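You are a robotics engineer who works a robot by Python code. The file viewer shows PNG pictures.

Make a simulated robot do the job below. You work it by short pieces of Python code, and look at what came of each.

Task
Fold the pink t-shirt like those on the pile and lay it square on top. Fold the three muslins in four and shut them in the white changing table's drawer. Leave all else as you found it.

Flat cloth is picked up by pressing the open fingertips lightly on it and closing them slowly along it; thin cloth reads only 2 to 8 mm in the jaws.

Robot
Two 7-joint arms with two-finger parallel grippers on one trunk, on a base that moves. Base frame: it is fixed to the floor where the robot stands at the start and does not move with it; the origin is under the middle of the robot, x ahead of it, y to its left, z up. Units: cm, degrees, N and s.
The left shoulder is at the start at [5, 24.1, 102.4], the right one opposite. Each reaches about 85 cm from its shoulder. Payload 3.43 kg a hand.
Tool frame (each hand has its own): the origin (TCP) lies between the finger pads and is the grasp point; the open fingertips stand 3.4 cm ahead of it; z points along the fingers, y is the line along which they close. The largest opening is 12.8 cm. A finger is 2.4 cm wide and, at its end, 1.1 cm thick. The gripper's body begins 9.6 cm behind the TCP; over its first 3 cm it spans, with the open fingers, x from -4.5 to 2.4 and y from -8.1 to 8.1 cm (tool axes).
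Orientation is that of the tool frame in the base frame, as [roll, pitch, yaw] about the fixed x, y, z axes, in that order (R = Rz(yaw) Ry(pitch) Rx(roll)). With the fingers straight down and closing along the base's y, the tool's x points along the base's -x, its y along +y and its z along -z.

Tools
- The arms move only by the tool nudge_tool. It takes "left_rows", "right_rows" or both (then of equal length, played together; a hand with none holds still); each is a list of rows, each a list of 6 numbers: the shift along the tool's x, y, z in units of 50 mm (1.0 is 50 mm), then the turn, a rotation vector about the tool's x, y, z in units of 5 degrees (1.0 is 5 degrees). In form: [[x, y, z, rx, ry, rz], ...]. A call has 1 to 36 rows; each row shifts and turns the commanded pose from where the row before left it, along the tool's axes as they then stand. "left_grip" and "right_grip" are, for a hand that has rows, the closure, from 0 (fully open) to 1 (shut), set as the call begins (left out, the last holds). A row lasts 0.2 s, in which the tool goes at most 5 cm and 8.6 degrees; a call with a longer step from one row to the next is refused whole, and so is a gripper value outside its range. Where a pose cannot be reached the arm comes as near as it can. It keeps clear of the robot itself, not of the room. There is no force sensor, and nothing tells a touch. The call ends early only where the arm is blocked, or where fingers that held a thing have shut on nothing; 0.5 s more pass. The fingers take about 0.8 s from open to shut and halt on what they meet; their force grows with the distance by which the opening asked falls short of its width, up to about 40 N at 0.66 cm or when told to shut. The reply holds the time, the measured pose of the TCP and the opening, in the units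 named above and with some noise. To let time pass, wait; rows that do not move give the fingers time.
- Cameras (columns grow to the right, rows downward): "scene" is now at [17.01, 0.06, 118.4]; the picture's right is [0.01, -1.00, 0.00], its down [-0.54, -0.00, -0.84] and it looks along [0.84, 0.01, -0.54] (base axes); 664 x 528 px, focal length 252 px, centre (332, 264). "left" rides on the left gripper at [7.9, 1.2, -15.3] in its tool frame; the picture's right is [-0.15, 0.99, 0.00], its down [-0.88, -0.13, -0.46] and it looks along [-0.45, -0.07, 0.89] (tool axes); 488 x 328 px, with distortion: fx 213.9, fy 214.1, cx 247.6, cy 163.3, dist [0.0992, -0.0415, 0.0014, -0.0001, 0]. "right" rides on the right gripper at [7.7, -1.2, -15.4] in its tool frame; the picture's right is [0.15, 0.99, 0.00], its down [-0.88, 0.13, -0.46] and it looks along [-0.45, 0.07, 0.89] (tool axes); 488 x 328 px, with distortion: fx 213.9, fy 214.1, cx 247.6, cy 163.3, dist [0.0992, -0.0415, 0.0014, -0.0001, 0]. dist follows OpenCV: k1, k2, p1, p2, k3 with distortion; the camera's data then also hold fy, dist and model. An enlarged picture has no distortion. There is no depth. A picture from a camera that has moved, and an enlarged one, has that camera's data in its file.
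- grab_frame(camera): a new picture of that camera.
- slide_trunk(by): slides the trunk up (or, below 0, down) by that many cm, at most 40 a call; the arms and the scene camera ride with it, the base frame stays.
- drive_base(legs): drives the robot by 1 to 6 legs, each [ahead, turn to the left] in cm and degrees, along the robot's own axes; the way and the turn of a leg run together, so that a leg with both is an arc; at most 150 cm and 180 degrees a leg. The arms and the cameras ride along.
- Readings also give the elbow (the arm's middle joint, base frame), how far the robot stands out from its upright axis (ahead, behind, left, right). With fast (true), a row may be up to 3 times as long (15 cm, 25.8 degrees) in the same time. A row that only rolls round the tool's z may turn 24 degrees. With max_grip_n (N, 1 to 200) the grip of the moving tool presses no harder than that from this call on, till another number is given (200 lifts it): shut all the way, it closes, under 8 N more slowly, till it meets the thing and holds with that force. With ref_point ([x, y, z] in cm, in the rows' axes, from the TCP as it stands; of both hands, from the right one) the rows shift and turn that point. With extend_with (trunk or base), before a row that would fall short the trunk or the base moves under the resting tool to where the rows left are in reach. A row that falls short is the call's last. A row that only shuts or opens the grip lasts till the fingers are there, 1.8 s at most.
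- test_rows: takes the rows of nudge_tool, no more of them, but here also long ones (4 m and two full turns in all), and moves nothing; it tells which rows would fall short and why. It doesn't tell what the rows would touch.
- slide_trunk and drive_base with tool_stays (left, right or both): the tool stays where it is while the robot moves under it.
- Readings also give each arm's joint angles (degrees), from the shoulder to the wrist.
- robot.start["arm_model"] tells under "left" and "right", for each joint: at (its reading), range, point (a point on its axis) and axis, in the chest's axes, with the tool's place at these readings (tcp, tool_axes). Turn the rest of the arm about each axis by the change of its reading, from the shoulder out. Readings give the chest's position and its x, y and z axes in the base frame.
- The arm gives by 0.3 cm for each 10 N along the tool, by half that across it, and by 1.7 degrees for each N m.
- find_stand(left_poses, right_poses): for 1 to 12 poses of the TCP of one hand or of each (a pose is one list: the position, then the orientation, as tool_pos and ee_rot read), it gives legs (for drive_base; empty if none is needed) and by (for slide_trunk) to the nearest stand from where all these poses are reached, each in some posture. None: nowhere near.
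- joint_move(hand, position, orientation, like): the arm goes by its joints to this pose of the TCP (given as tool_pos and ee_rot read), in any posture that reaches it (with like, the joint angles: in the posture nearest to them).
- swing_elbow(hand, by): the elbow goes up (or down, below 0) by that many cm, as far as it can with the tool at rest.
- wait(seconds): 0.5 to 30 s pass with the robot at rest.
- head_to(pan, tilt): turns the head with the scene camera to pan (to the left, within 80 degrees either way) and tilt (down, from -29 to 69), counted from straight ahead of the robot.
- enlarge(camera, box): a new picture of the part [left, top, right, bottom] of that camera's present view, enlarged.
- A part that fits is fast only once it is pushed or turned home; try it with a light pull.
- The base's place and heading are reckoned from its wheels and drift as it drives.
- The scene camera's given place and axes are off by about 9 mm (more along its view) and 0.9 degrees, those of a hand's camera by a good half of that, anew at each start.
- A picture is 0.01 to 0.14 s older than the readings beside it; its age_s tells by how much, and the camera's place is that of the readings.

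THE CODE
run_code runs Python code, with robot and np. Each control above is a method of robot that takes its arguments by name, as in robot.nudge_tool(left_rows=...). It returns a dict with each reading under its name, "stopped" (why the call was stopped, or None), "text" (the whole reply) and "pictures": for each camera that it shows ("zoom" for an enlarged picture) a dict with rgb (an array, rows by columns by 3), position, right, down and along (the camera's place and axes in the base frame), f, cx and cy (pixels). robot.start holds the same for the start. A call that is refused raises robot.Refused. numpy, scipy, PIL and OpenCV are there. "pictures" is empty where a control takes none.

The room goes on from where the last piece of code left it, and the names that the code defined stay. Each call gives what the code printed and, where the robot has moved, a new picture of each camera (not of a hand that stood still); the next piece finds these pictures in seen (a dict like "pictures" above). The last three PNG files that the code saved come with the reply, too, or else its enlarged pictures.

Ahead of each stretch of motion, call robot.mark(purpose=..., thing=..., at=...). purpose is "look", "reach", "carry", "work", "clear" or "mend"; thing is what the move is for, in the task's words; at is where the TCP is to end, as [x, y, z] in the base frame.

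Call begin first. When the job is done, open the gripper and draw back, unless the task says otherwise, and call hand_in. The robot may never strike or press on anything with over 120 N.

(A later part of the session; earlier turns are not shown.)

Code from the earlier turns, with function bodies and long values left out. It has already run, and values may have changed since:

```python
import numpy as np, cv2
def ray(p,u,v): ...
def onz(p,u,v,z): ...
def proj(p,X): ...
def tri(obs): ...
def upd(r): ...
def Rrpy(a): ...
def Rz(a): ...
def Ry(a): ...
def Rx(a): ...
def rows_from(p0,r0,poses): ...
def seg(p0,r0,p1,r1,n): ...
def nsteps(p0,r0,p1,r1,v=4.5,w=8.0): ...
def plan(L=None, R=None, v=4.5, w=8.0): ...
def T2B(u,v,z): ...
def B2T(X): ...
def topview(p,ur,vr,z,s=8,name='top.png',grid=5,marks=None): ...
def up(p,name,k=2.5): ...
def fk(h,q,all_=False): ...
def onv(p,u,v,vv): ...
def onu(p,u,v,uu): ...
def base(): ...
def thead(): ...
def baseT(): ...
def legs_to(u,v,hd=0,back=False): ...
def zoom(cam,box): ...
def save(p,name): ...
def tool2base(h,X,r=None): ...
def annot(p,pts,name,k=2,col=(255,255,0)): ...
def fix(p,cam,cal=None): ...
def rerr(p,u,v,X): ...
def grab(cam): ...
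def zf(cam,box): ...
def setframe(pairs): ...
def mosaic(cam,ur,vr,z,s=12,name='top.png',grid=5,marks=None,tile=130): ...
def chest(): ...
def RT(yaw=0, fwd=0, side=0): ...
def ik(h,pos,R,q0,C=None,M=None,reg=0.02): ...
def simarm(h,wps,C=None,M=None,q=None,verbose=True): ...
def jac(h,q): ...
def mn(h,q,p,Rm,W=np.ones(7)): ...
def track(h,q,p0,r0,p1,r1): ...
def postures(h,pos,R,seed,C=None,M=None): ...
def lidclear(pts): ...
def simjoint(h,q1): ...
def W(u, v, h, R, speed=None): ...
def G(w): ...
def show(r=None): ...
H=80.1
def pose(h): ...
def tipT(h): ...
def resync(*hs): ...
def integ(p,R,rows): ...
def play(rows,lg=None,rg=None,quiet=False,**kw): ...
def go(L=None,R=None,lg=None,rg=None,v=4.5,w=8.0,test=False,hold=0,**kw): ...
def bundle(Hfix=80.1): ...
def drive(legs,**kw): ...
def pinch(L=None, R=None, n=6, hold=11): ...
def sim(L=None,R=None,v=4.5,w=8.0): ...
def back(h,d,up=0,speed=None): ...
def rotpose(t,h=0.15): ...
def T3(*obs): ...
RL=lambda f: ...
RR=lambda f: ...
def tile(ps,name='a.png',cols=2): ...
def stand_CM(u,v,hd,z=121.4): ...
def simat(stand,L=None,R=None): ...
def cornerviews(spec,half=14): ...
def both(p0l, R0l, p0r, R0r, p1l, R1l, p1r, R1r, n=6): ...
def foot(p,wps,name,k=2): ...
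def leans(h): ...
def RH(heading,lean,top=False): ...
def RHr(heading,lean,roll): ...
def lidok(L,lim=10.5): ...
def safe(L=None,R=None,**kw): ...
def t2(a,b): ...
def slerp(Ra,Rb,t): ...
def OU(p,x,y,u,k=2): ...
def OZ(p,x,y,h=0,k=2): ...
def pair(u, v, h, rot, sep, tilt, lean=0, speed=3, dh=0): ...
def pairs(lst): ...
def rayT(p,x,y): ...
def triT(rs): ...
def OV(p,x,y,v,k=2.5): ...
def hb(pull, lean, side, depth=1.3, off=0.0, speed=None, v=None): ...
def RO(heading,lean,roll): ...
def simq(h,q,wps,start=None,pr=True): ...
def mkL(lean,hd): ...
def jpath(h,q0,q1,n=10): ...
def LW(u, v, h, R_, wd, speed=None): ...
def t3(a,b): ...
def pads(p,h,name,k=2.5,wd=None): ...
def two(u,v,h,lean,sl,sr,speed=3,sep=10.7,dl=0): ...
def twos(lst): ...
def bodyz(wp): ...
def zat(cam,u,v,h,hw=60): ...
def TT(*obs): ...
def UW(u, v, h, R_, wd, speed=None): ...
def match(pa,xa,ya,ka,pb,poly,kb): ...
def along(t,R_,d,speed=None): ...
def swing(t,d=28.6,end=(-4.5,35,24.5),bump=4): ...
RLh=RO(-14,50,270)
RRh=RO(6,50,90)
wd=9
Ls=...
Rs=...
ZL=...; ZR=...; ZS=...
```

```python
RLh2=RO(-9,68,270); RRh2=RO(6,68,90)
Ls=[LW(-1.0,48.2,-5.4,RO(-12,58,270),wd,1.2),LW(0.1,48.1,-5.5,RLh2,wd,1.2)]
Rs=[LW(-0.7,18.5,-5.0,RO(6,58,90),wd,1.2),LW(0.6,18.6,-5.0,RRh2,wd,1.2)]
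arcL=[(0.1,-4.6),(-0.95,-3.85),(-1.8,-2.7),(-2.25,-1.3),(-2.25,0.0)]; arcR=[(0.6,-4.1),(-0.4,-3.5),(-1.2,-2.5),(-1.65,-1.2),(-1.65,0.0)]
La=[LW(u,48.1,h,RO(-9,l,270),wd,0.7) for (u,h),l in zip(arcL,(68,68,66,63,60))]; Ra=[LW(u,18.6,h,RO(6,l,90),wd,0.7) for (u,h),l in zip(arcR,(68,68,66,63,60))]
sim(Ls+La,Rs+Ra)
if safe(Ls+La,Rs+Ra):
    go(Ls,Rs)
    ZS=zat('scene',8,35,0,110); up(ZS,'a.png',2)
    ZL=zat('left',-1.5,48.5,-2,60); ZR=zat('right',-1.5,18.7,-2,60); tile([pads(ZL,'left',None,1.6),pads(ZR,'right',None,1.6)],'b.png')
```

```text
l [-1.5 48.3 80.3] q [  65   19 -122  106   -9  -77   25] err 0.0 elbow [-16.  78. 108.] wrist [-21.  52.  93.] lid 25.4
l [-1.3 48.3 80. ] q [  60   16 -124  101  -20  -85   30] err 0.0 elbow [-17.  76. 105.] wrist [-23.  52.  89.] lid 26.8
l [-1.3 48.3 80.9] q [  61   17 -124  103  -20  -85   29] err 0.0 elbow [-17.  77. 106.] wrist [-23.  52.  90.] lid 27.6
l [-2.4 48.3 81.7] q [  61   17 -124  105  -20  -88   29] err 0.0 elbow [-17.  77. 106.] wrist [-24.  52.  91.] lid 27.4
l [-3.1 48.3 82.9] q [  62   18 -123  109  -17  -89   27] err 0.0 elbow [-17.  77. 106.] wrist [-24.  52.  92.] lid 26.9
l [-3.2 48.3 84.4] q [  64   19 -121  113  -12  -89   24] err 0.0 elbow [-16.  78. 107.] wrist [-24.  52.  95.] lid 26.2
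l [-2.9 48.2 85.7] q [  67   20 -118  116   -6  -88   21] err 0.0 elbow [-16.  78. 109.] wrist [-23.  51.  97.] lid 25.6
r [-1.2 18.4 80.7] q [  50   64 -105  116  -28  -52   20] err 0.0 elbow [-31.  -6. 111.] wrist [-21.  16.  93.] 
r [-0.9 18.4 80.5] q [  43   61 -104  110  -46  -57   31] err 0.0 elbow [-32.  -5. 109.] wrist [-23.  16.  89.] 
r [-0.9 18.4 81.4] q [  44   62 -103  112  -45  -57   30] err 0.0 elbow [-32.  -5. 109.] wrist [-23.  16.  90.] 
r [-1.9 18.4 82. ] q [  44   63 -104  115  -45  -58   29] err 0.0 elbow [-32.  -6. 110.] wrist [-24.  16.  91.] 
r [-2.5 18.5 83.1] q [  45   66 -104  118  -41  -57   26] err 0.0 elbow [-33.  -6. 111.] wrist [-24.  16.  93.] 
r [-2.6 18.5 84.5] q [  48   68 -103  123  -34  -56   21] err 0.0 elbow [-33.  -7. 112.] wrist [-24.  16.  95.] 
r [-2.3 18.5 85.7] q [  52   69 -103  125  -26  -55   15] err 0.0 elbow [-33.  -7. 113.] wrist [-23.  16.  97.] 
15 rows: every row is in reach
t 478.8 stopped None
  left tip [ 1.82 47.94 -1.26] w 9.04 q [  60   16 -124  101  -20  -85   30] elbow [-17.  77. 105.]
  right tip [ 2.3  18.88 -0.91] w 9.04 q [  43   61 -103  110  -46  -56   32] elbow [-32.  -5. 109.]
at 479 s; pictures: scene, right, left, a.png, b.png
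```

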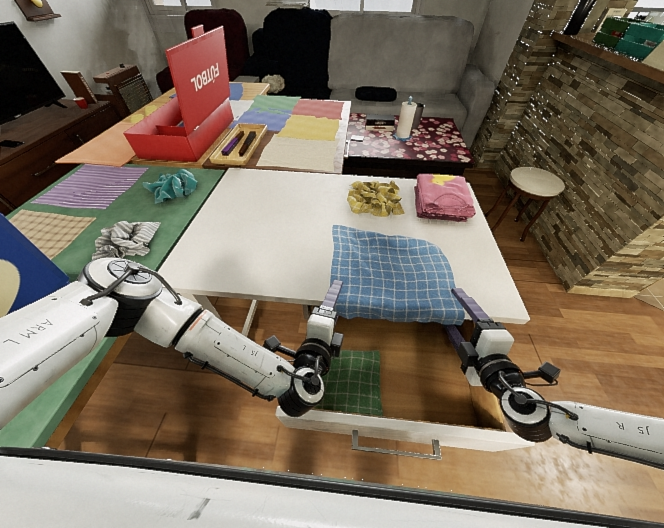

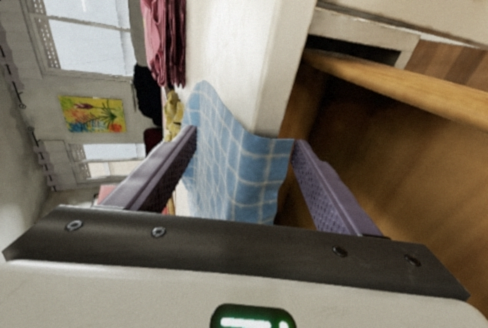

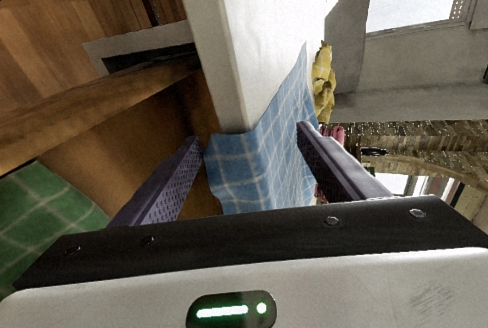

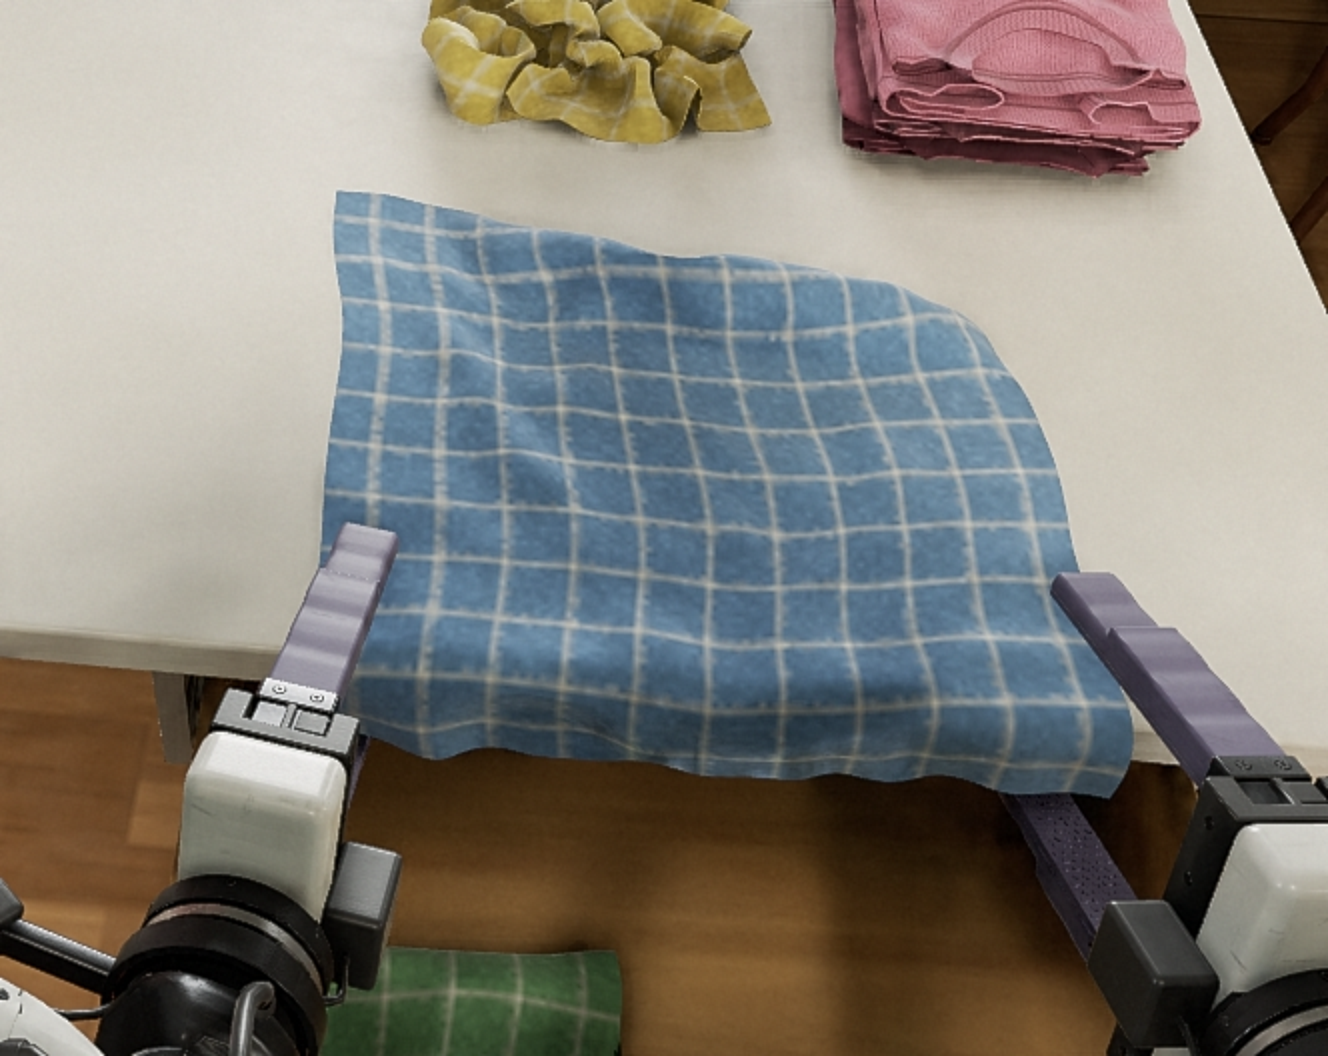

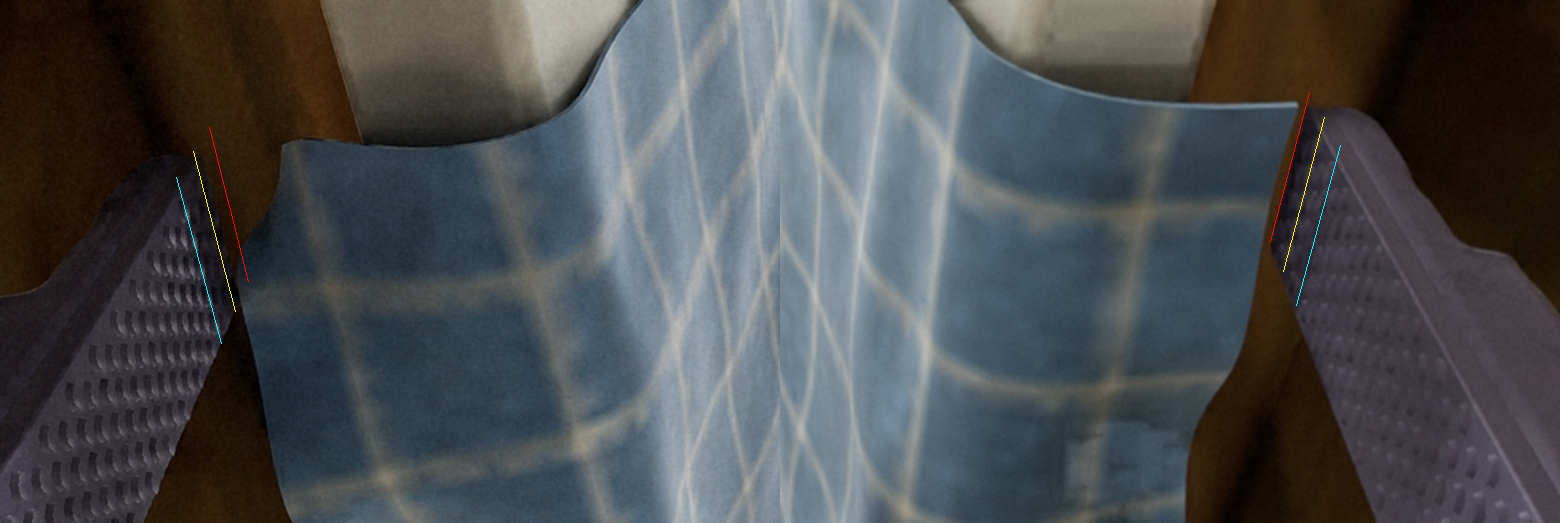

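```python
go(La,Ra)
ZS=zat('scene',8,35,0,110); up(ZS,'a.png',2)
ZL=zat('left',-2,48.5,1,75); ZR=zat('right',-2,18.7,1,75); tile([pads(ZL,'left',None,1.6),pads(ZR,'right',None,1.6)],'b.png')
```

```text
t 481.5 stopped None
  left tip [-0.02 47.84  4.01] w 9.04 q [  67   20 -118  116   -6  -88   21] elbow [-16.  78. 109.]
  right tip [ 0.6  18.95  3.86] w 9.04 q [  50   69 -101  125  -26  -54   15] elbow [-33.  -7. 113.]
at 482 s; pictures: scene, right, left, a.png, b.png
```

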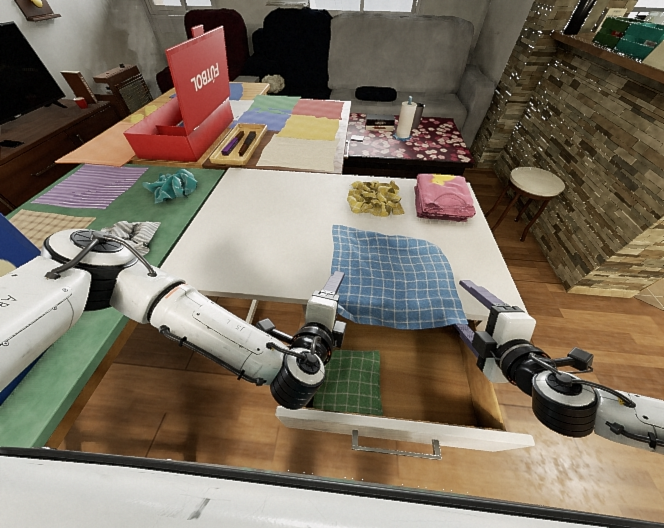

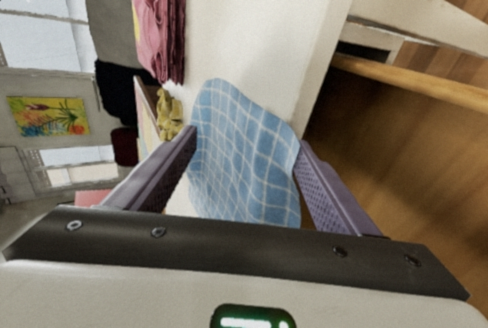

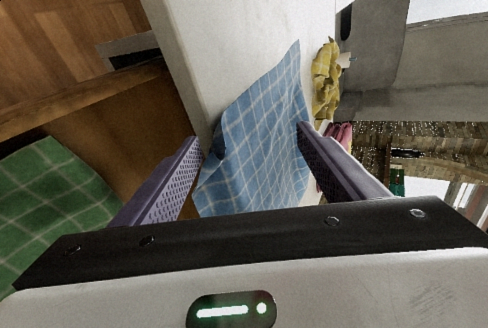

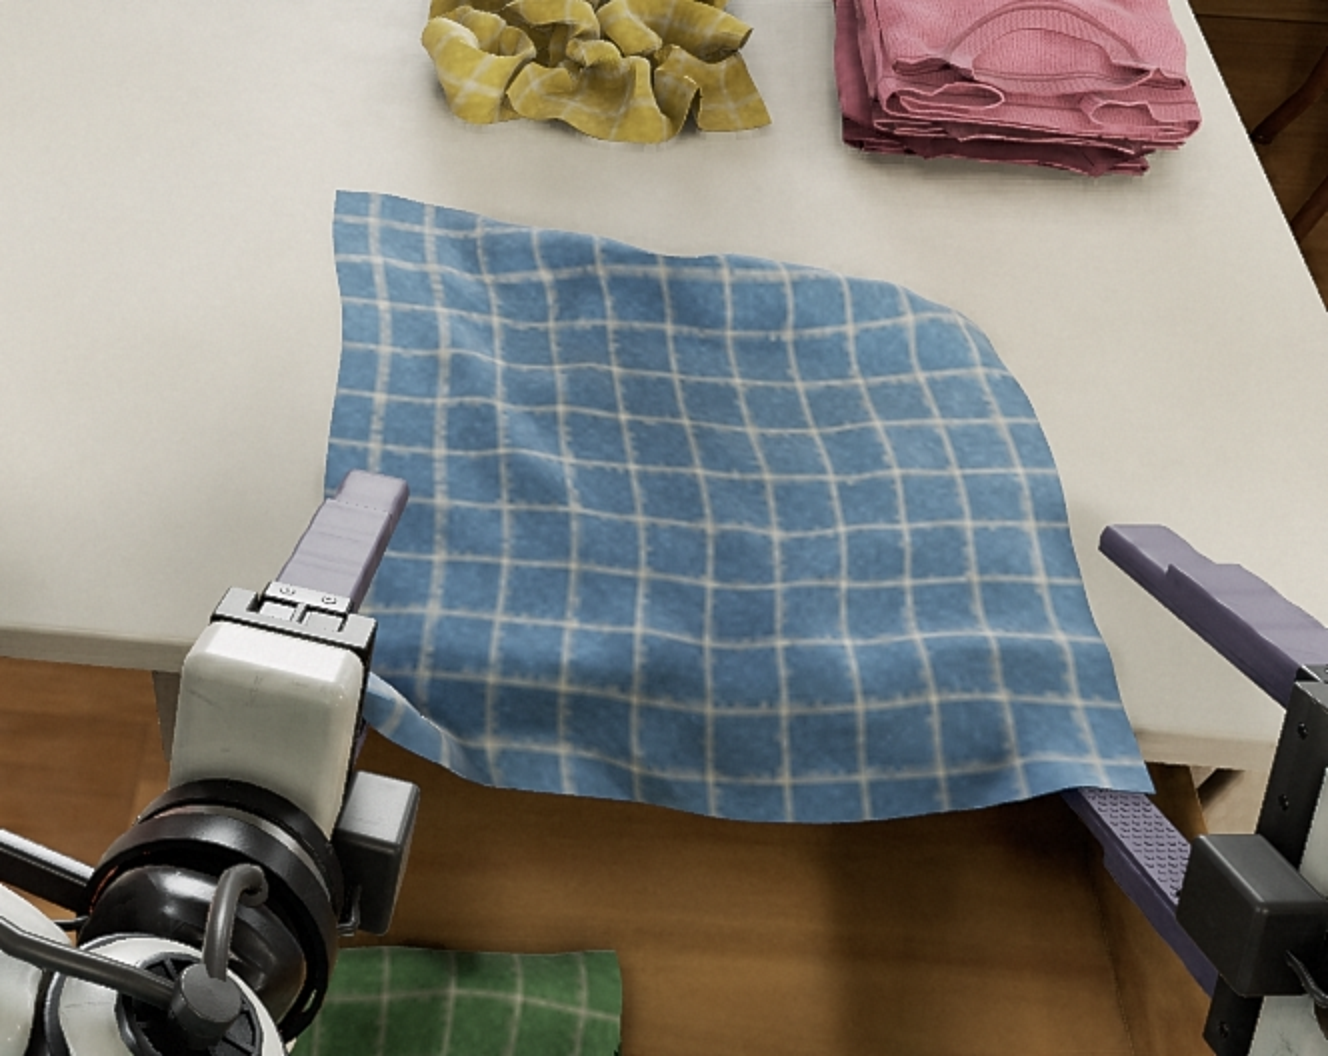

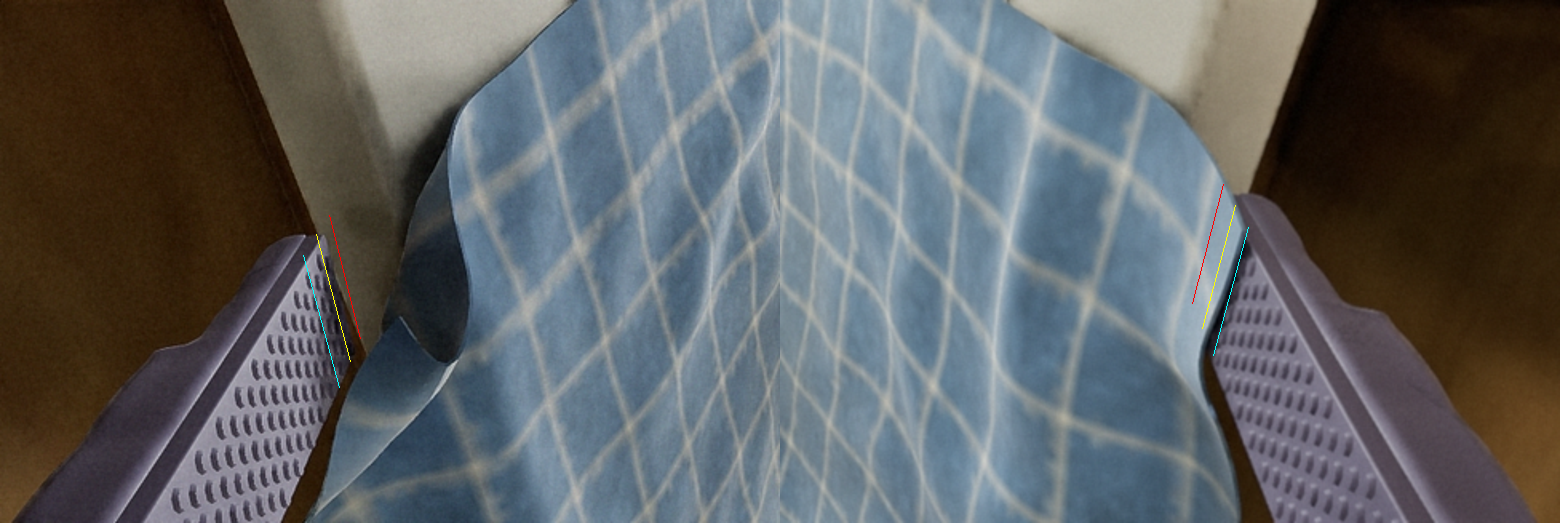

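```python
RRh3=RO(6,60,90); RLh3=RO(-9,62,270)
pR=pose('right'); Rr=[(pR[0],pR[1]),LW(-1.35,18.6,0.5,RRh3,3.0,1.3)]
robot.mark(purpose='mend',thing='blue muslin corner',at=list(map(float,LW(-2.6,47,-4.8,RLh3,wd)[0])))
go([LW(-2.9,48.1,-1.5,RO(-9,60,270),wd,1.7),LW(-2.6,47,-4.8,RLh3,wd,1.7)],Rr,rg=G(3.0))
go(None,[LW(-1.35,18.6,0.5,RRh3,3.0,1.3)],rg=1,hold=2)
ZS=zat('scene',8,35,0,110); up(ZS,'a.png',2)
ZL=zat('left',-2,46.5,-1,75); ZR=zat('right',-2,18.7,1,75); tile([pads(ZL,'left',None,1.6),pads(ZR,'right',None,1.6)],'b.png')
```

```text
t 483.0 stopped None
  left tip [-0.49 46.81 -0.77] w 9.04 q [  60   16 -121  106  -13  -86   25] elbow [-17.  76. 106.]
  right tip [-0.61 18.78  1.67] w 3.04 q [  48   68 -104  123  -31  -55   20] elbow [-33.  -7. 112.]
t 484.3 stopped None
  left tip [-0.47 46.81 -0.74] w 9.04 q [  60   16 -121  106  -13  -86   25] elbow [-17.  76. 106.]
  right tip [-0.61 18.78  1.77] w 0.16 q [  49   68 -104  123  -31  -55   20] elbow [-33.  -7. 112.]
at 484 s; pictures: scene, right, left, a.png, b.png
```

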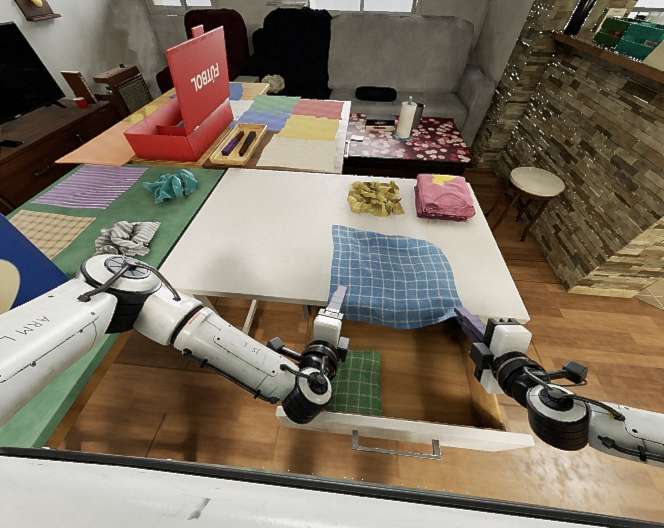

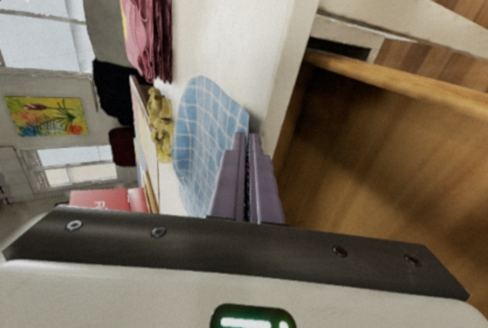

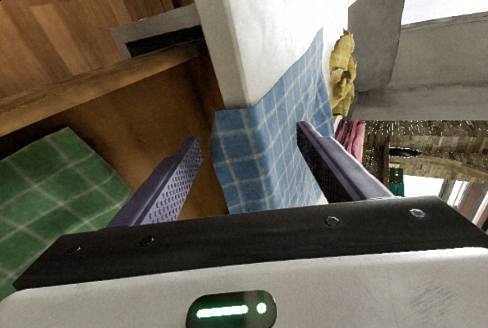

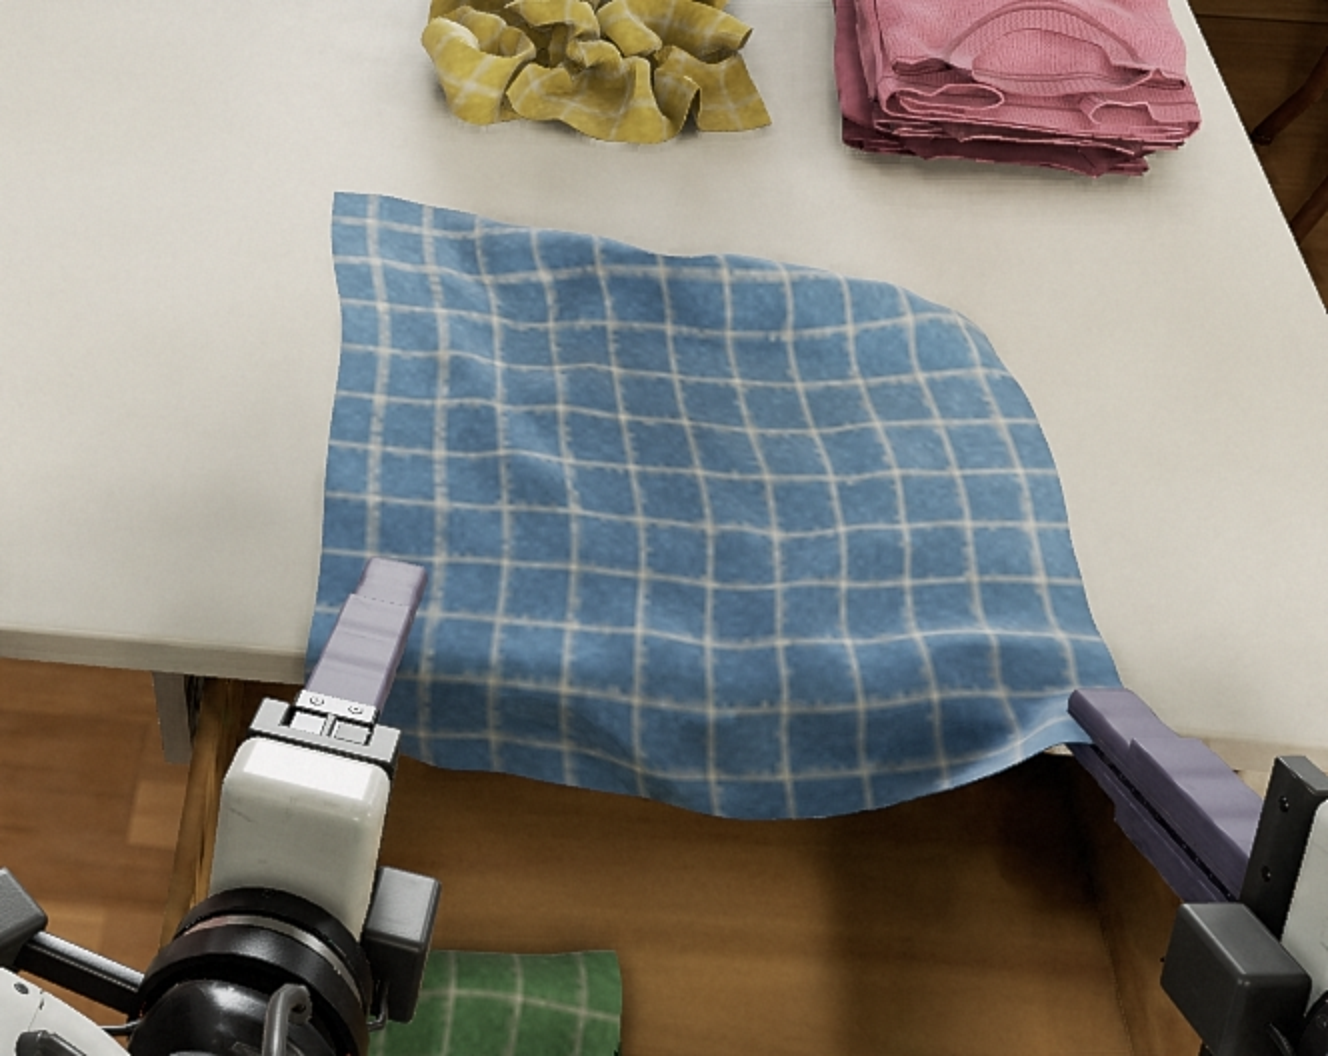

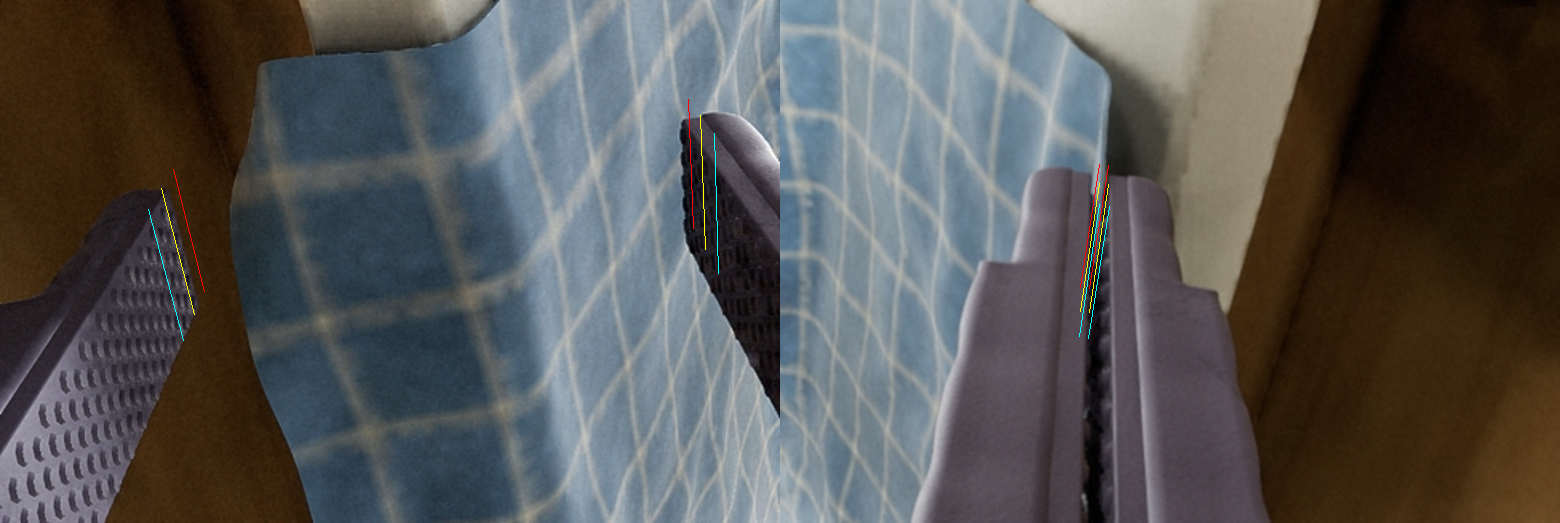

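```python
print(TT((ZS,422,766,2),(ZL,246,346,1.6)),TT((ZS,493,773,2),(ZL,289,451,1.6)))
print(TT((ZS,422,735,2),(ZL,324,323,1.6)),TT((ZS,493,740,2),(ZL,365,433,1.6)),TT((ZS,423,678,2),(ZL,467,293,1.6)))
for x,y in [(493,773),(567,783),(645,797),(717,817),(793,820)]:
    print((x,y),[(OZ(ZS,x,y,h).tolist(),h,round(float(np.hypot(OZ(ZS,x,y,h)[0]-.55,h-.28)),1)) for h in(-4,-3,-2,-1,0)])
```

```text
(array([-2.61, 44.79, -4.22]), 0.13) (array([-2.45, 41.82, -4.42]), 0.06)
(array([-1.85, 44.92, -2.87]), 0.1) (array([-1.72, 41.97, -2.93]), 0.06) (array([-0.64, 45.06, -0.35]), 0.13)
(493, 773) [([-2.6, 41.9], -4, 5.3), ([-3.1, 41.9], -3, 4.9), ([-3.7, 42.0], -2, 4.8), ([-4.2, 42.1], -1, 4.9), ([-4.7, 42.2], 0, 5.3)]
(567, 783) [([-2.8, 38.8], -4, 5.4), ([-3.3, 38.9], -3, 5.1), ([-3.8, 39.0], -2, 4.9), ([-4.3, 39.2], -1, 5.0), ([-4.8, 39.3], 0, 5.4)]
(645, 797) [([-3.1, 35.6], -4, 5.6), ([-3.6, 35.7], -3, 5.3), ([-4.1, 35.9], -2, 5.2), ([-4.6, 36.1], -1, 5.3), ([-5.1, 36.3], 0, 5.7)]
(717, 817) [([-3.7, 32.6], -4, 6.0), ([-4.2, 32.9], -3, 5.8), ([-4.7, 33.1], -2, 5.7), ([-5.2, 33.3], -1, 5.9), ([-5.7, 33.6], 0, 6.3)]
(793, 820) [([-3.5, 29.5], -4, 5.9), ([-4.0, 29.8], -3, 5.6), ([-4.5, 30.1], -2, 5.5), ([-5.0, 30.4], -1, 5.7), ([-5.5, 30.7], 0, 6.1)]
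at 484 s; pictures: none, as the robot has not moved
```

```python
Rq=RO(-10,64,270)
Lq=[LW(-4.5,41,-6.0,Rq,wd,3),LW(-2.5,34,-5.3,Rq,wd,3),LW(-1.3,33.5,-3.6,Rq,wd,1.5),LW(-1.6,34,-0.9,Rq,wd,1.2),LW(-1.9,44,-0.5,Rq,wd,2),LW(-2.3,48.0,-0.3,Rq,wd,1.3)]
for w_ in Lq: print(B2T(w_[0]).round(1),bodyz(w_)[:,2].min(),bodyz(w_)[:,1].min(),bodyz(w_)[:,1].max(), B2T(w_[0]+w_[1].apply([0,0,3.4]))[2]-H+4.5*np.sin(np.radians(64)))
sim(Lq,None)
if safe(Lq,None):
    robot.mark(purpose='reach',thing='blue muslin corner',at=list(map(float,Lq[-1][0])))
    go(Lq,None)
    ZS=zat('scene',8,35,0,110); up(ZS,'a.png',2)
    ZL=zat('left',-2,48,1,75); pads(ZL,'left','b.png',2)
```

```text
[-5.6 41.2 79.6] 76.6 37.6 45.7 2.0891464166925022
[-3.6 34.2 80.3] 77.3 30.6 38.7 2.789146416692505
[-2.4 33.7 82. ] 79.0 30.1 38.2 4.489146416692508
[-2.7 34.2 84.7] 81.7 30.6 38.7 7.1891464166924965
[-3.  44.2 85.1] 82.1 40.6 48.7 7.589146416692502
[-3.4 48.2 85.3] 82.3 44.6 52.7 7.789146416692505
l [-5.6 41.2 79.6] q [  55    6 -121   98  -15  -89   25] err 0.0 elbow [-18.  71. 103.] wrist [-26.  45.  90.] lid 29.9
l [-3.6 34.2 80.3] q [  54   -5 -116   85  -10  -86   22] err 0.0 elbow [-19.  65. 103.] wrist [-24.  38.  91.] lid 34.6
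l [-2.4 33.7 82. ] q [  56   -5 -115   85   -8  -85   20] err 0.0 elbow [-18.  65. 104.] wrist [-23.  37.  92.] lid 36.5
l [-2.7 34.2 84.7] q [  59   -4 -113   91   -7  -88   18] err 0.0 elbow [-17.  66. 105.] wrist [-24.  38.  95.] lid 36.2
l [-3.  44.2 85.1] q [  62   13 -117  109  -11  -89   21] err 0.0 elbow [-16.  75. 106.] wrist [-24.  48.  95.] lid 29.3
l [-3.4 48.2 85.3] q [  64   20 -120  115  -14  -89   22] err 0.0 elbow [-17.  78. 107.] wrist [-24.  52.  96.] lid 25.6
21 rows: every row is in reach
t 488.9 stopped None
  left tip [-0.36 47.77  3.83] w 9.04 q [  64   20 -120  115  -14  -89   22] elbow [-17.  79. 108.]
  right tip [-0.62 18.78  1.75] w 0.16 q [  49   68 -104  123  -31  -55   20] elbow [-33.  -7. 112.]
at 489 s; pictures: scene, left, a.png, b.png
```

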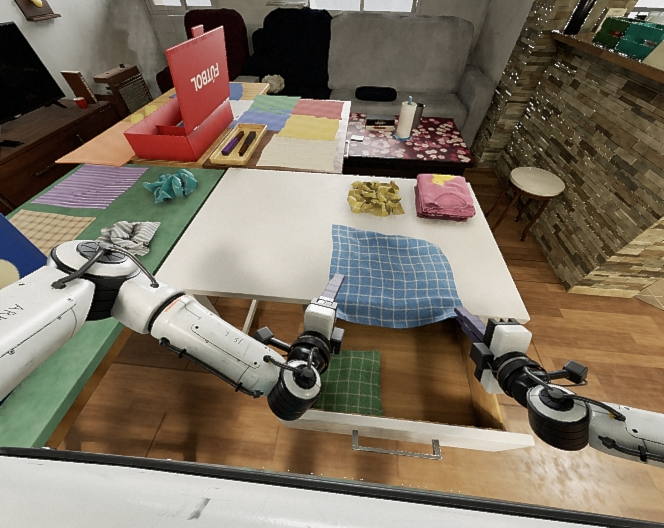

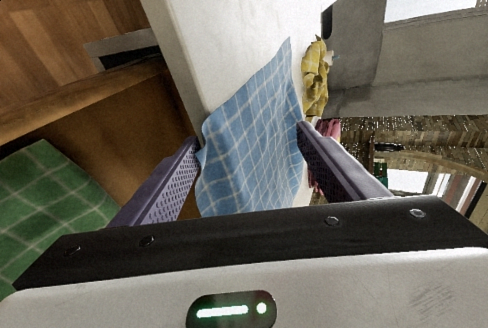

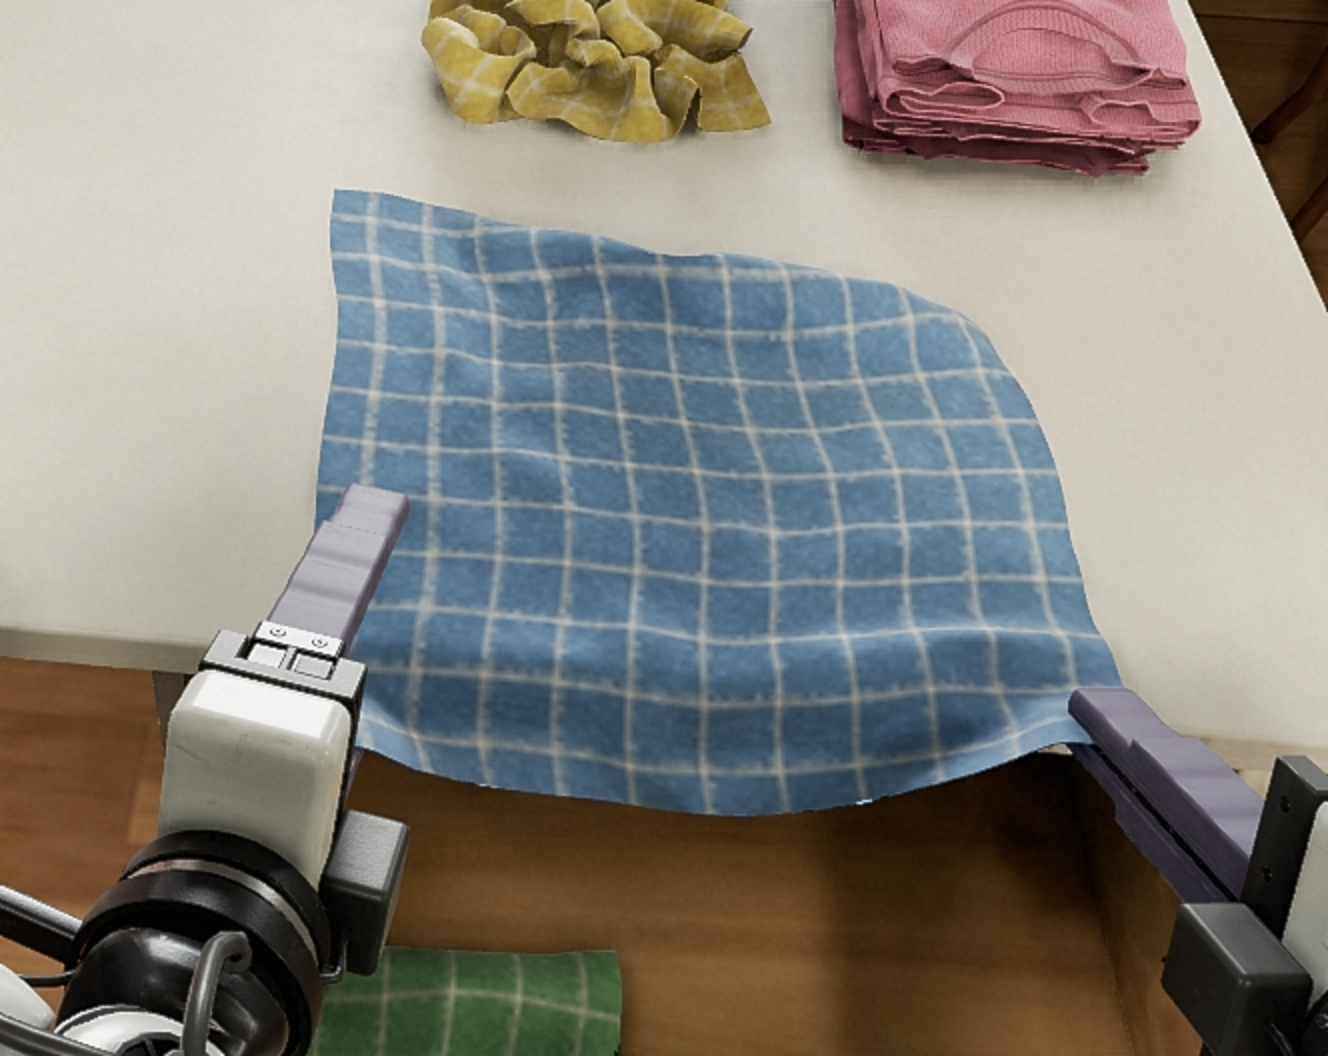

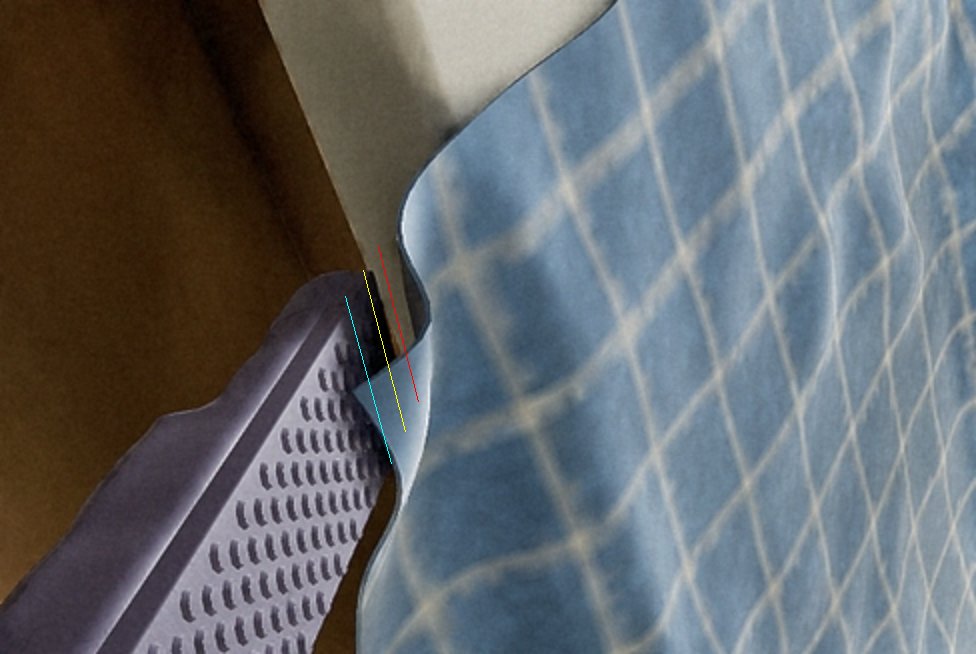

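```python
pL=pose('left')
go([(pL[0],pL[1]),LW(-1.9,47.5,0.2,Rq,3.0,1.4)],None,lg=G(3.0))
go([LW(-1.9,47.5,0.2,Rq,3.0,1.4)],None,lg=1,hold=2)
ZS=zat('scene',8,35,0,110); up(ZS,'a.png',2)
ZL=zat('left',-1.5,47.5,1.5,50); ZR=zat('right',-1,18.7,1.7,50); tile([pads(ZL,'left',None,1.6),pads(ZR,'right',None,1.6)],'b.png')
```

```text
t 490.7 stopped None
  left tip [-1.26 47.53  1.6 ] w 3.0 q [  62   18 -122  112  -16  -89   25] elbow [-17.  78. 106.]
  right tip [-0.62 18.79  1.74] w 0.16 q [  49   68 -104  123  -31  -55   20] elbow [-33.  -7. 112.]
t 491.8 stopped None
  left tip [-1.24 47.53  1.6 ] w 0.0 q [  62   18 -122  112  -16  -89   25] elbow [-17.  78. 106.]
  right tip [-0.62 18.77  1.75] w 0.16 q [  49   68 -104  123  -31  -55   20] elbow [-33.  -7. 112.]
at 492 s; pictures: scene, left, a.png, b.png
```

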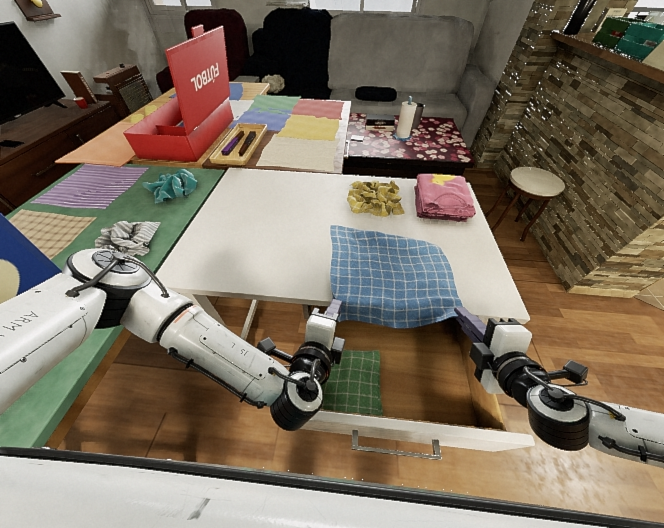

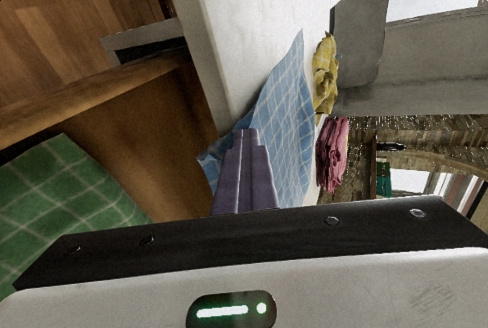

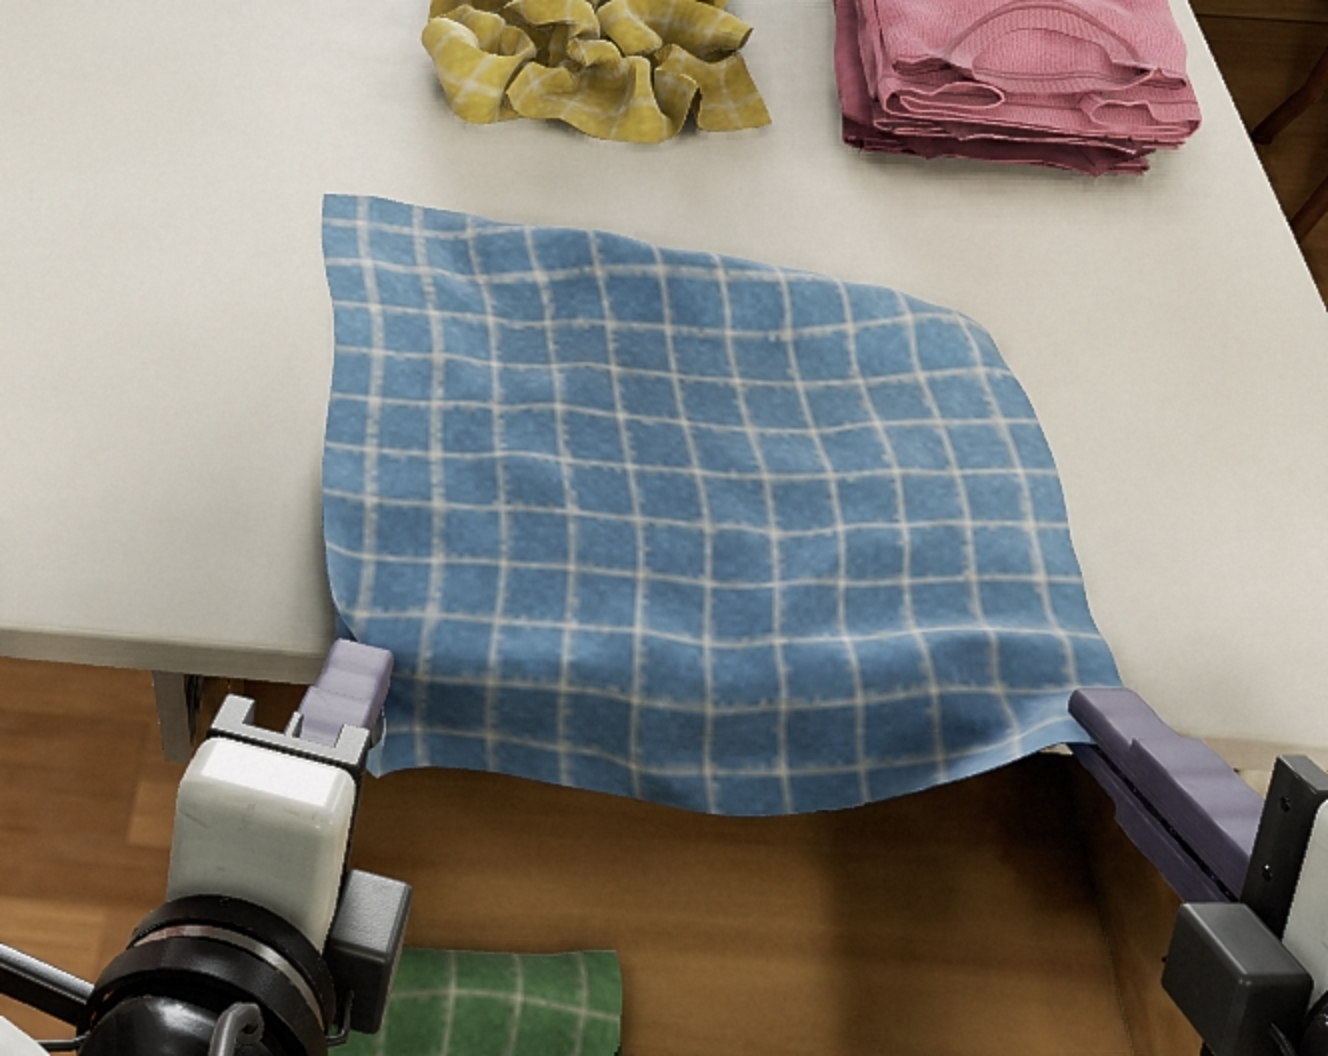

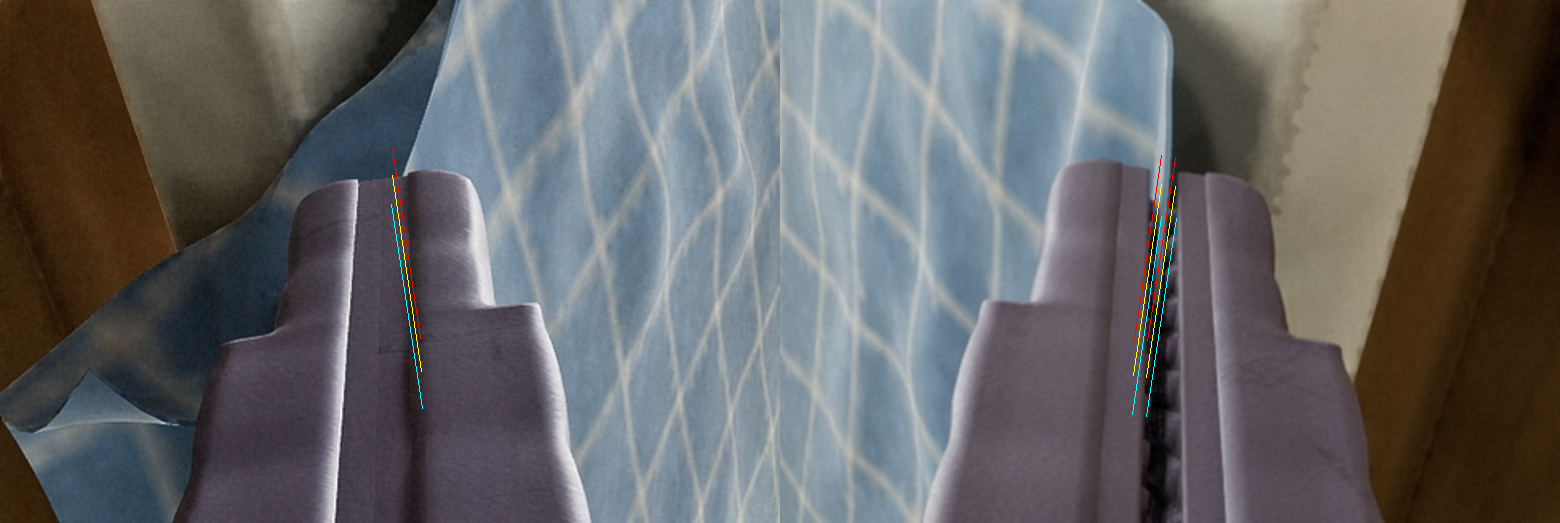

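```python
w2=5.5
Lq=[LW(-6,47,0.5,Rq,w2,2.5),LW(-6.5,40,-3.8,Rq,w2,3),LW(-5.5,36,-4.6,Rq,w2,2.5)]
robot.mark(purpose='mend',thing='blue muslin corner',at=list(map(float,LW(-2,46.5,-0.3,Rq,3)[0])))
if safe(Lq,None):
    go([W(-4.5,48,2.3,Rq,2)],None)
    go(Lq[1:],None,lg=G(w2))
    ZS=zat('scene',4,38,0,80); up(ZS,'a.png',2)
    ZL=zat('left',-3,41,-1,110); pads(ZL,'left','b.png',2)
```

```text
7 rows: every row is in reach
t 492.8 stopped None
  left tip [-4.45 48.09  2.34] w 0.0 q [  60   19 -123  117  -18  -95   24] elbow [-18.  78. 106.]
  right tip [-0.61 18.77  1.74] w 0.16 q [  49   68 -104  123  -31  -55   20] elbow [-33.  -7. 112.]
t 494.5 stopped None
  left tip [-4.3  35.91 -2.12] w 5.52 q [  51   -2 -119   91  -14  -91   22] elbow [-20.  66. 101.]
  right tip [-0.62 18.8   1.75] w 0.16 q [  49   68 -104  123  -31  -55   20] elbow [-33.  -7. 112.]
at 494 s; pictures: scene, left, a.png, b.png
```

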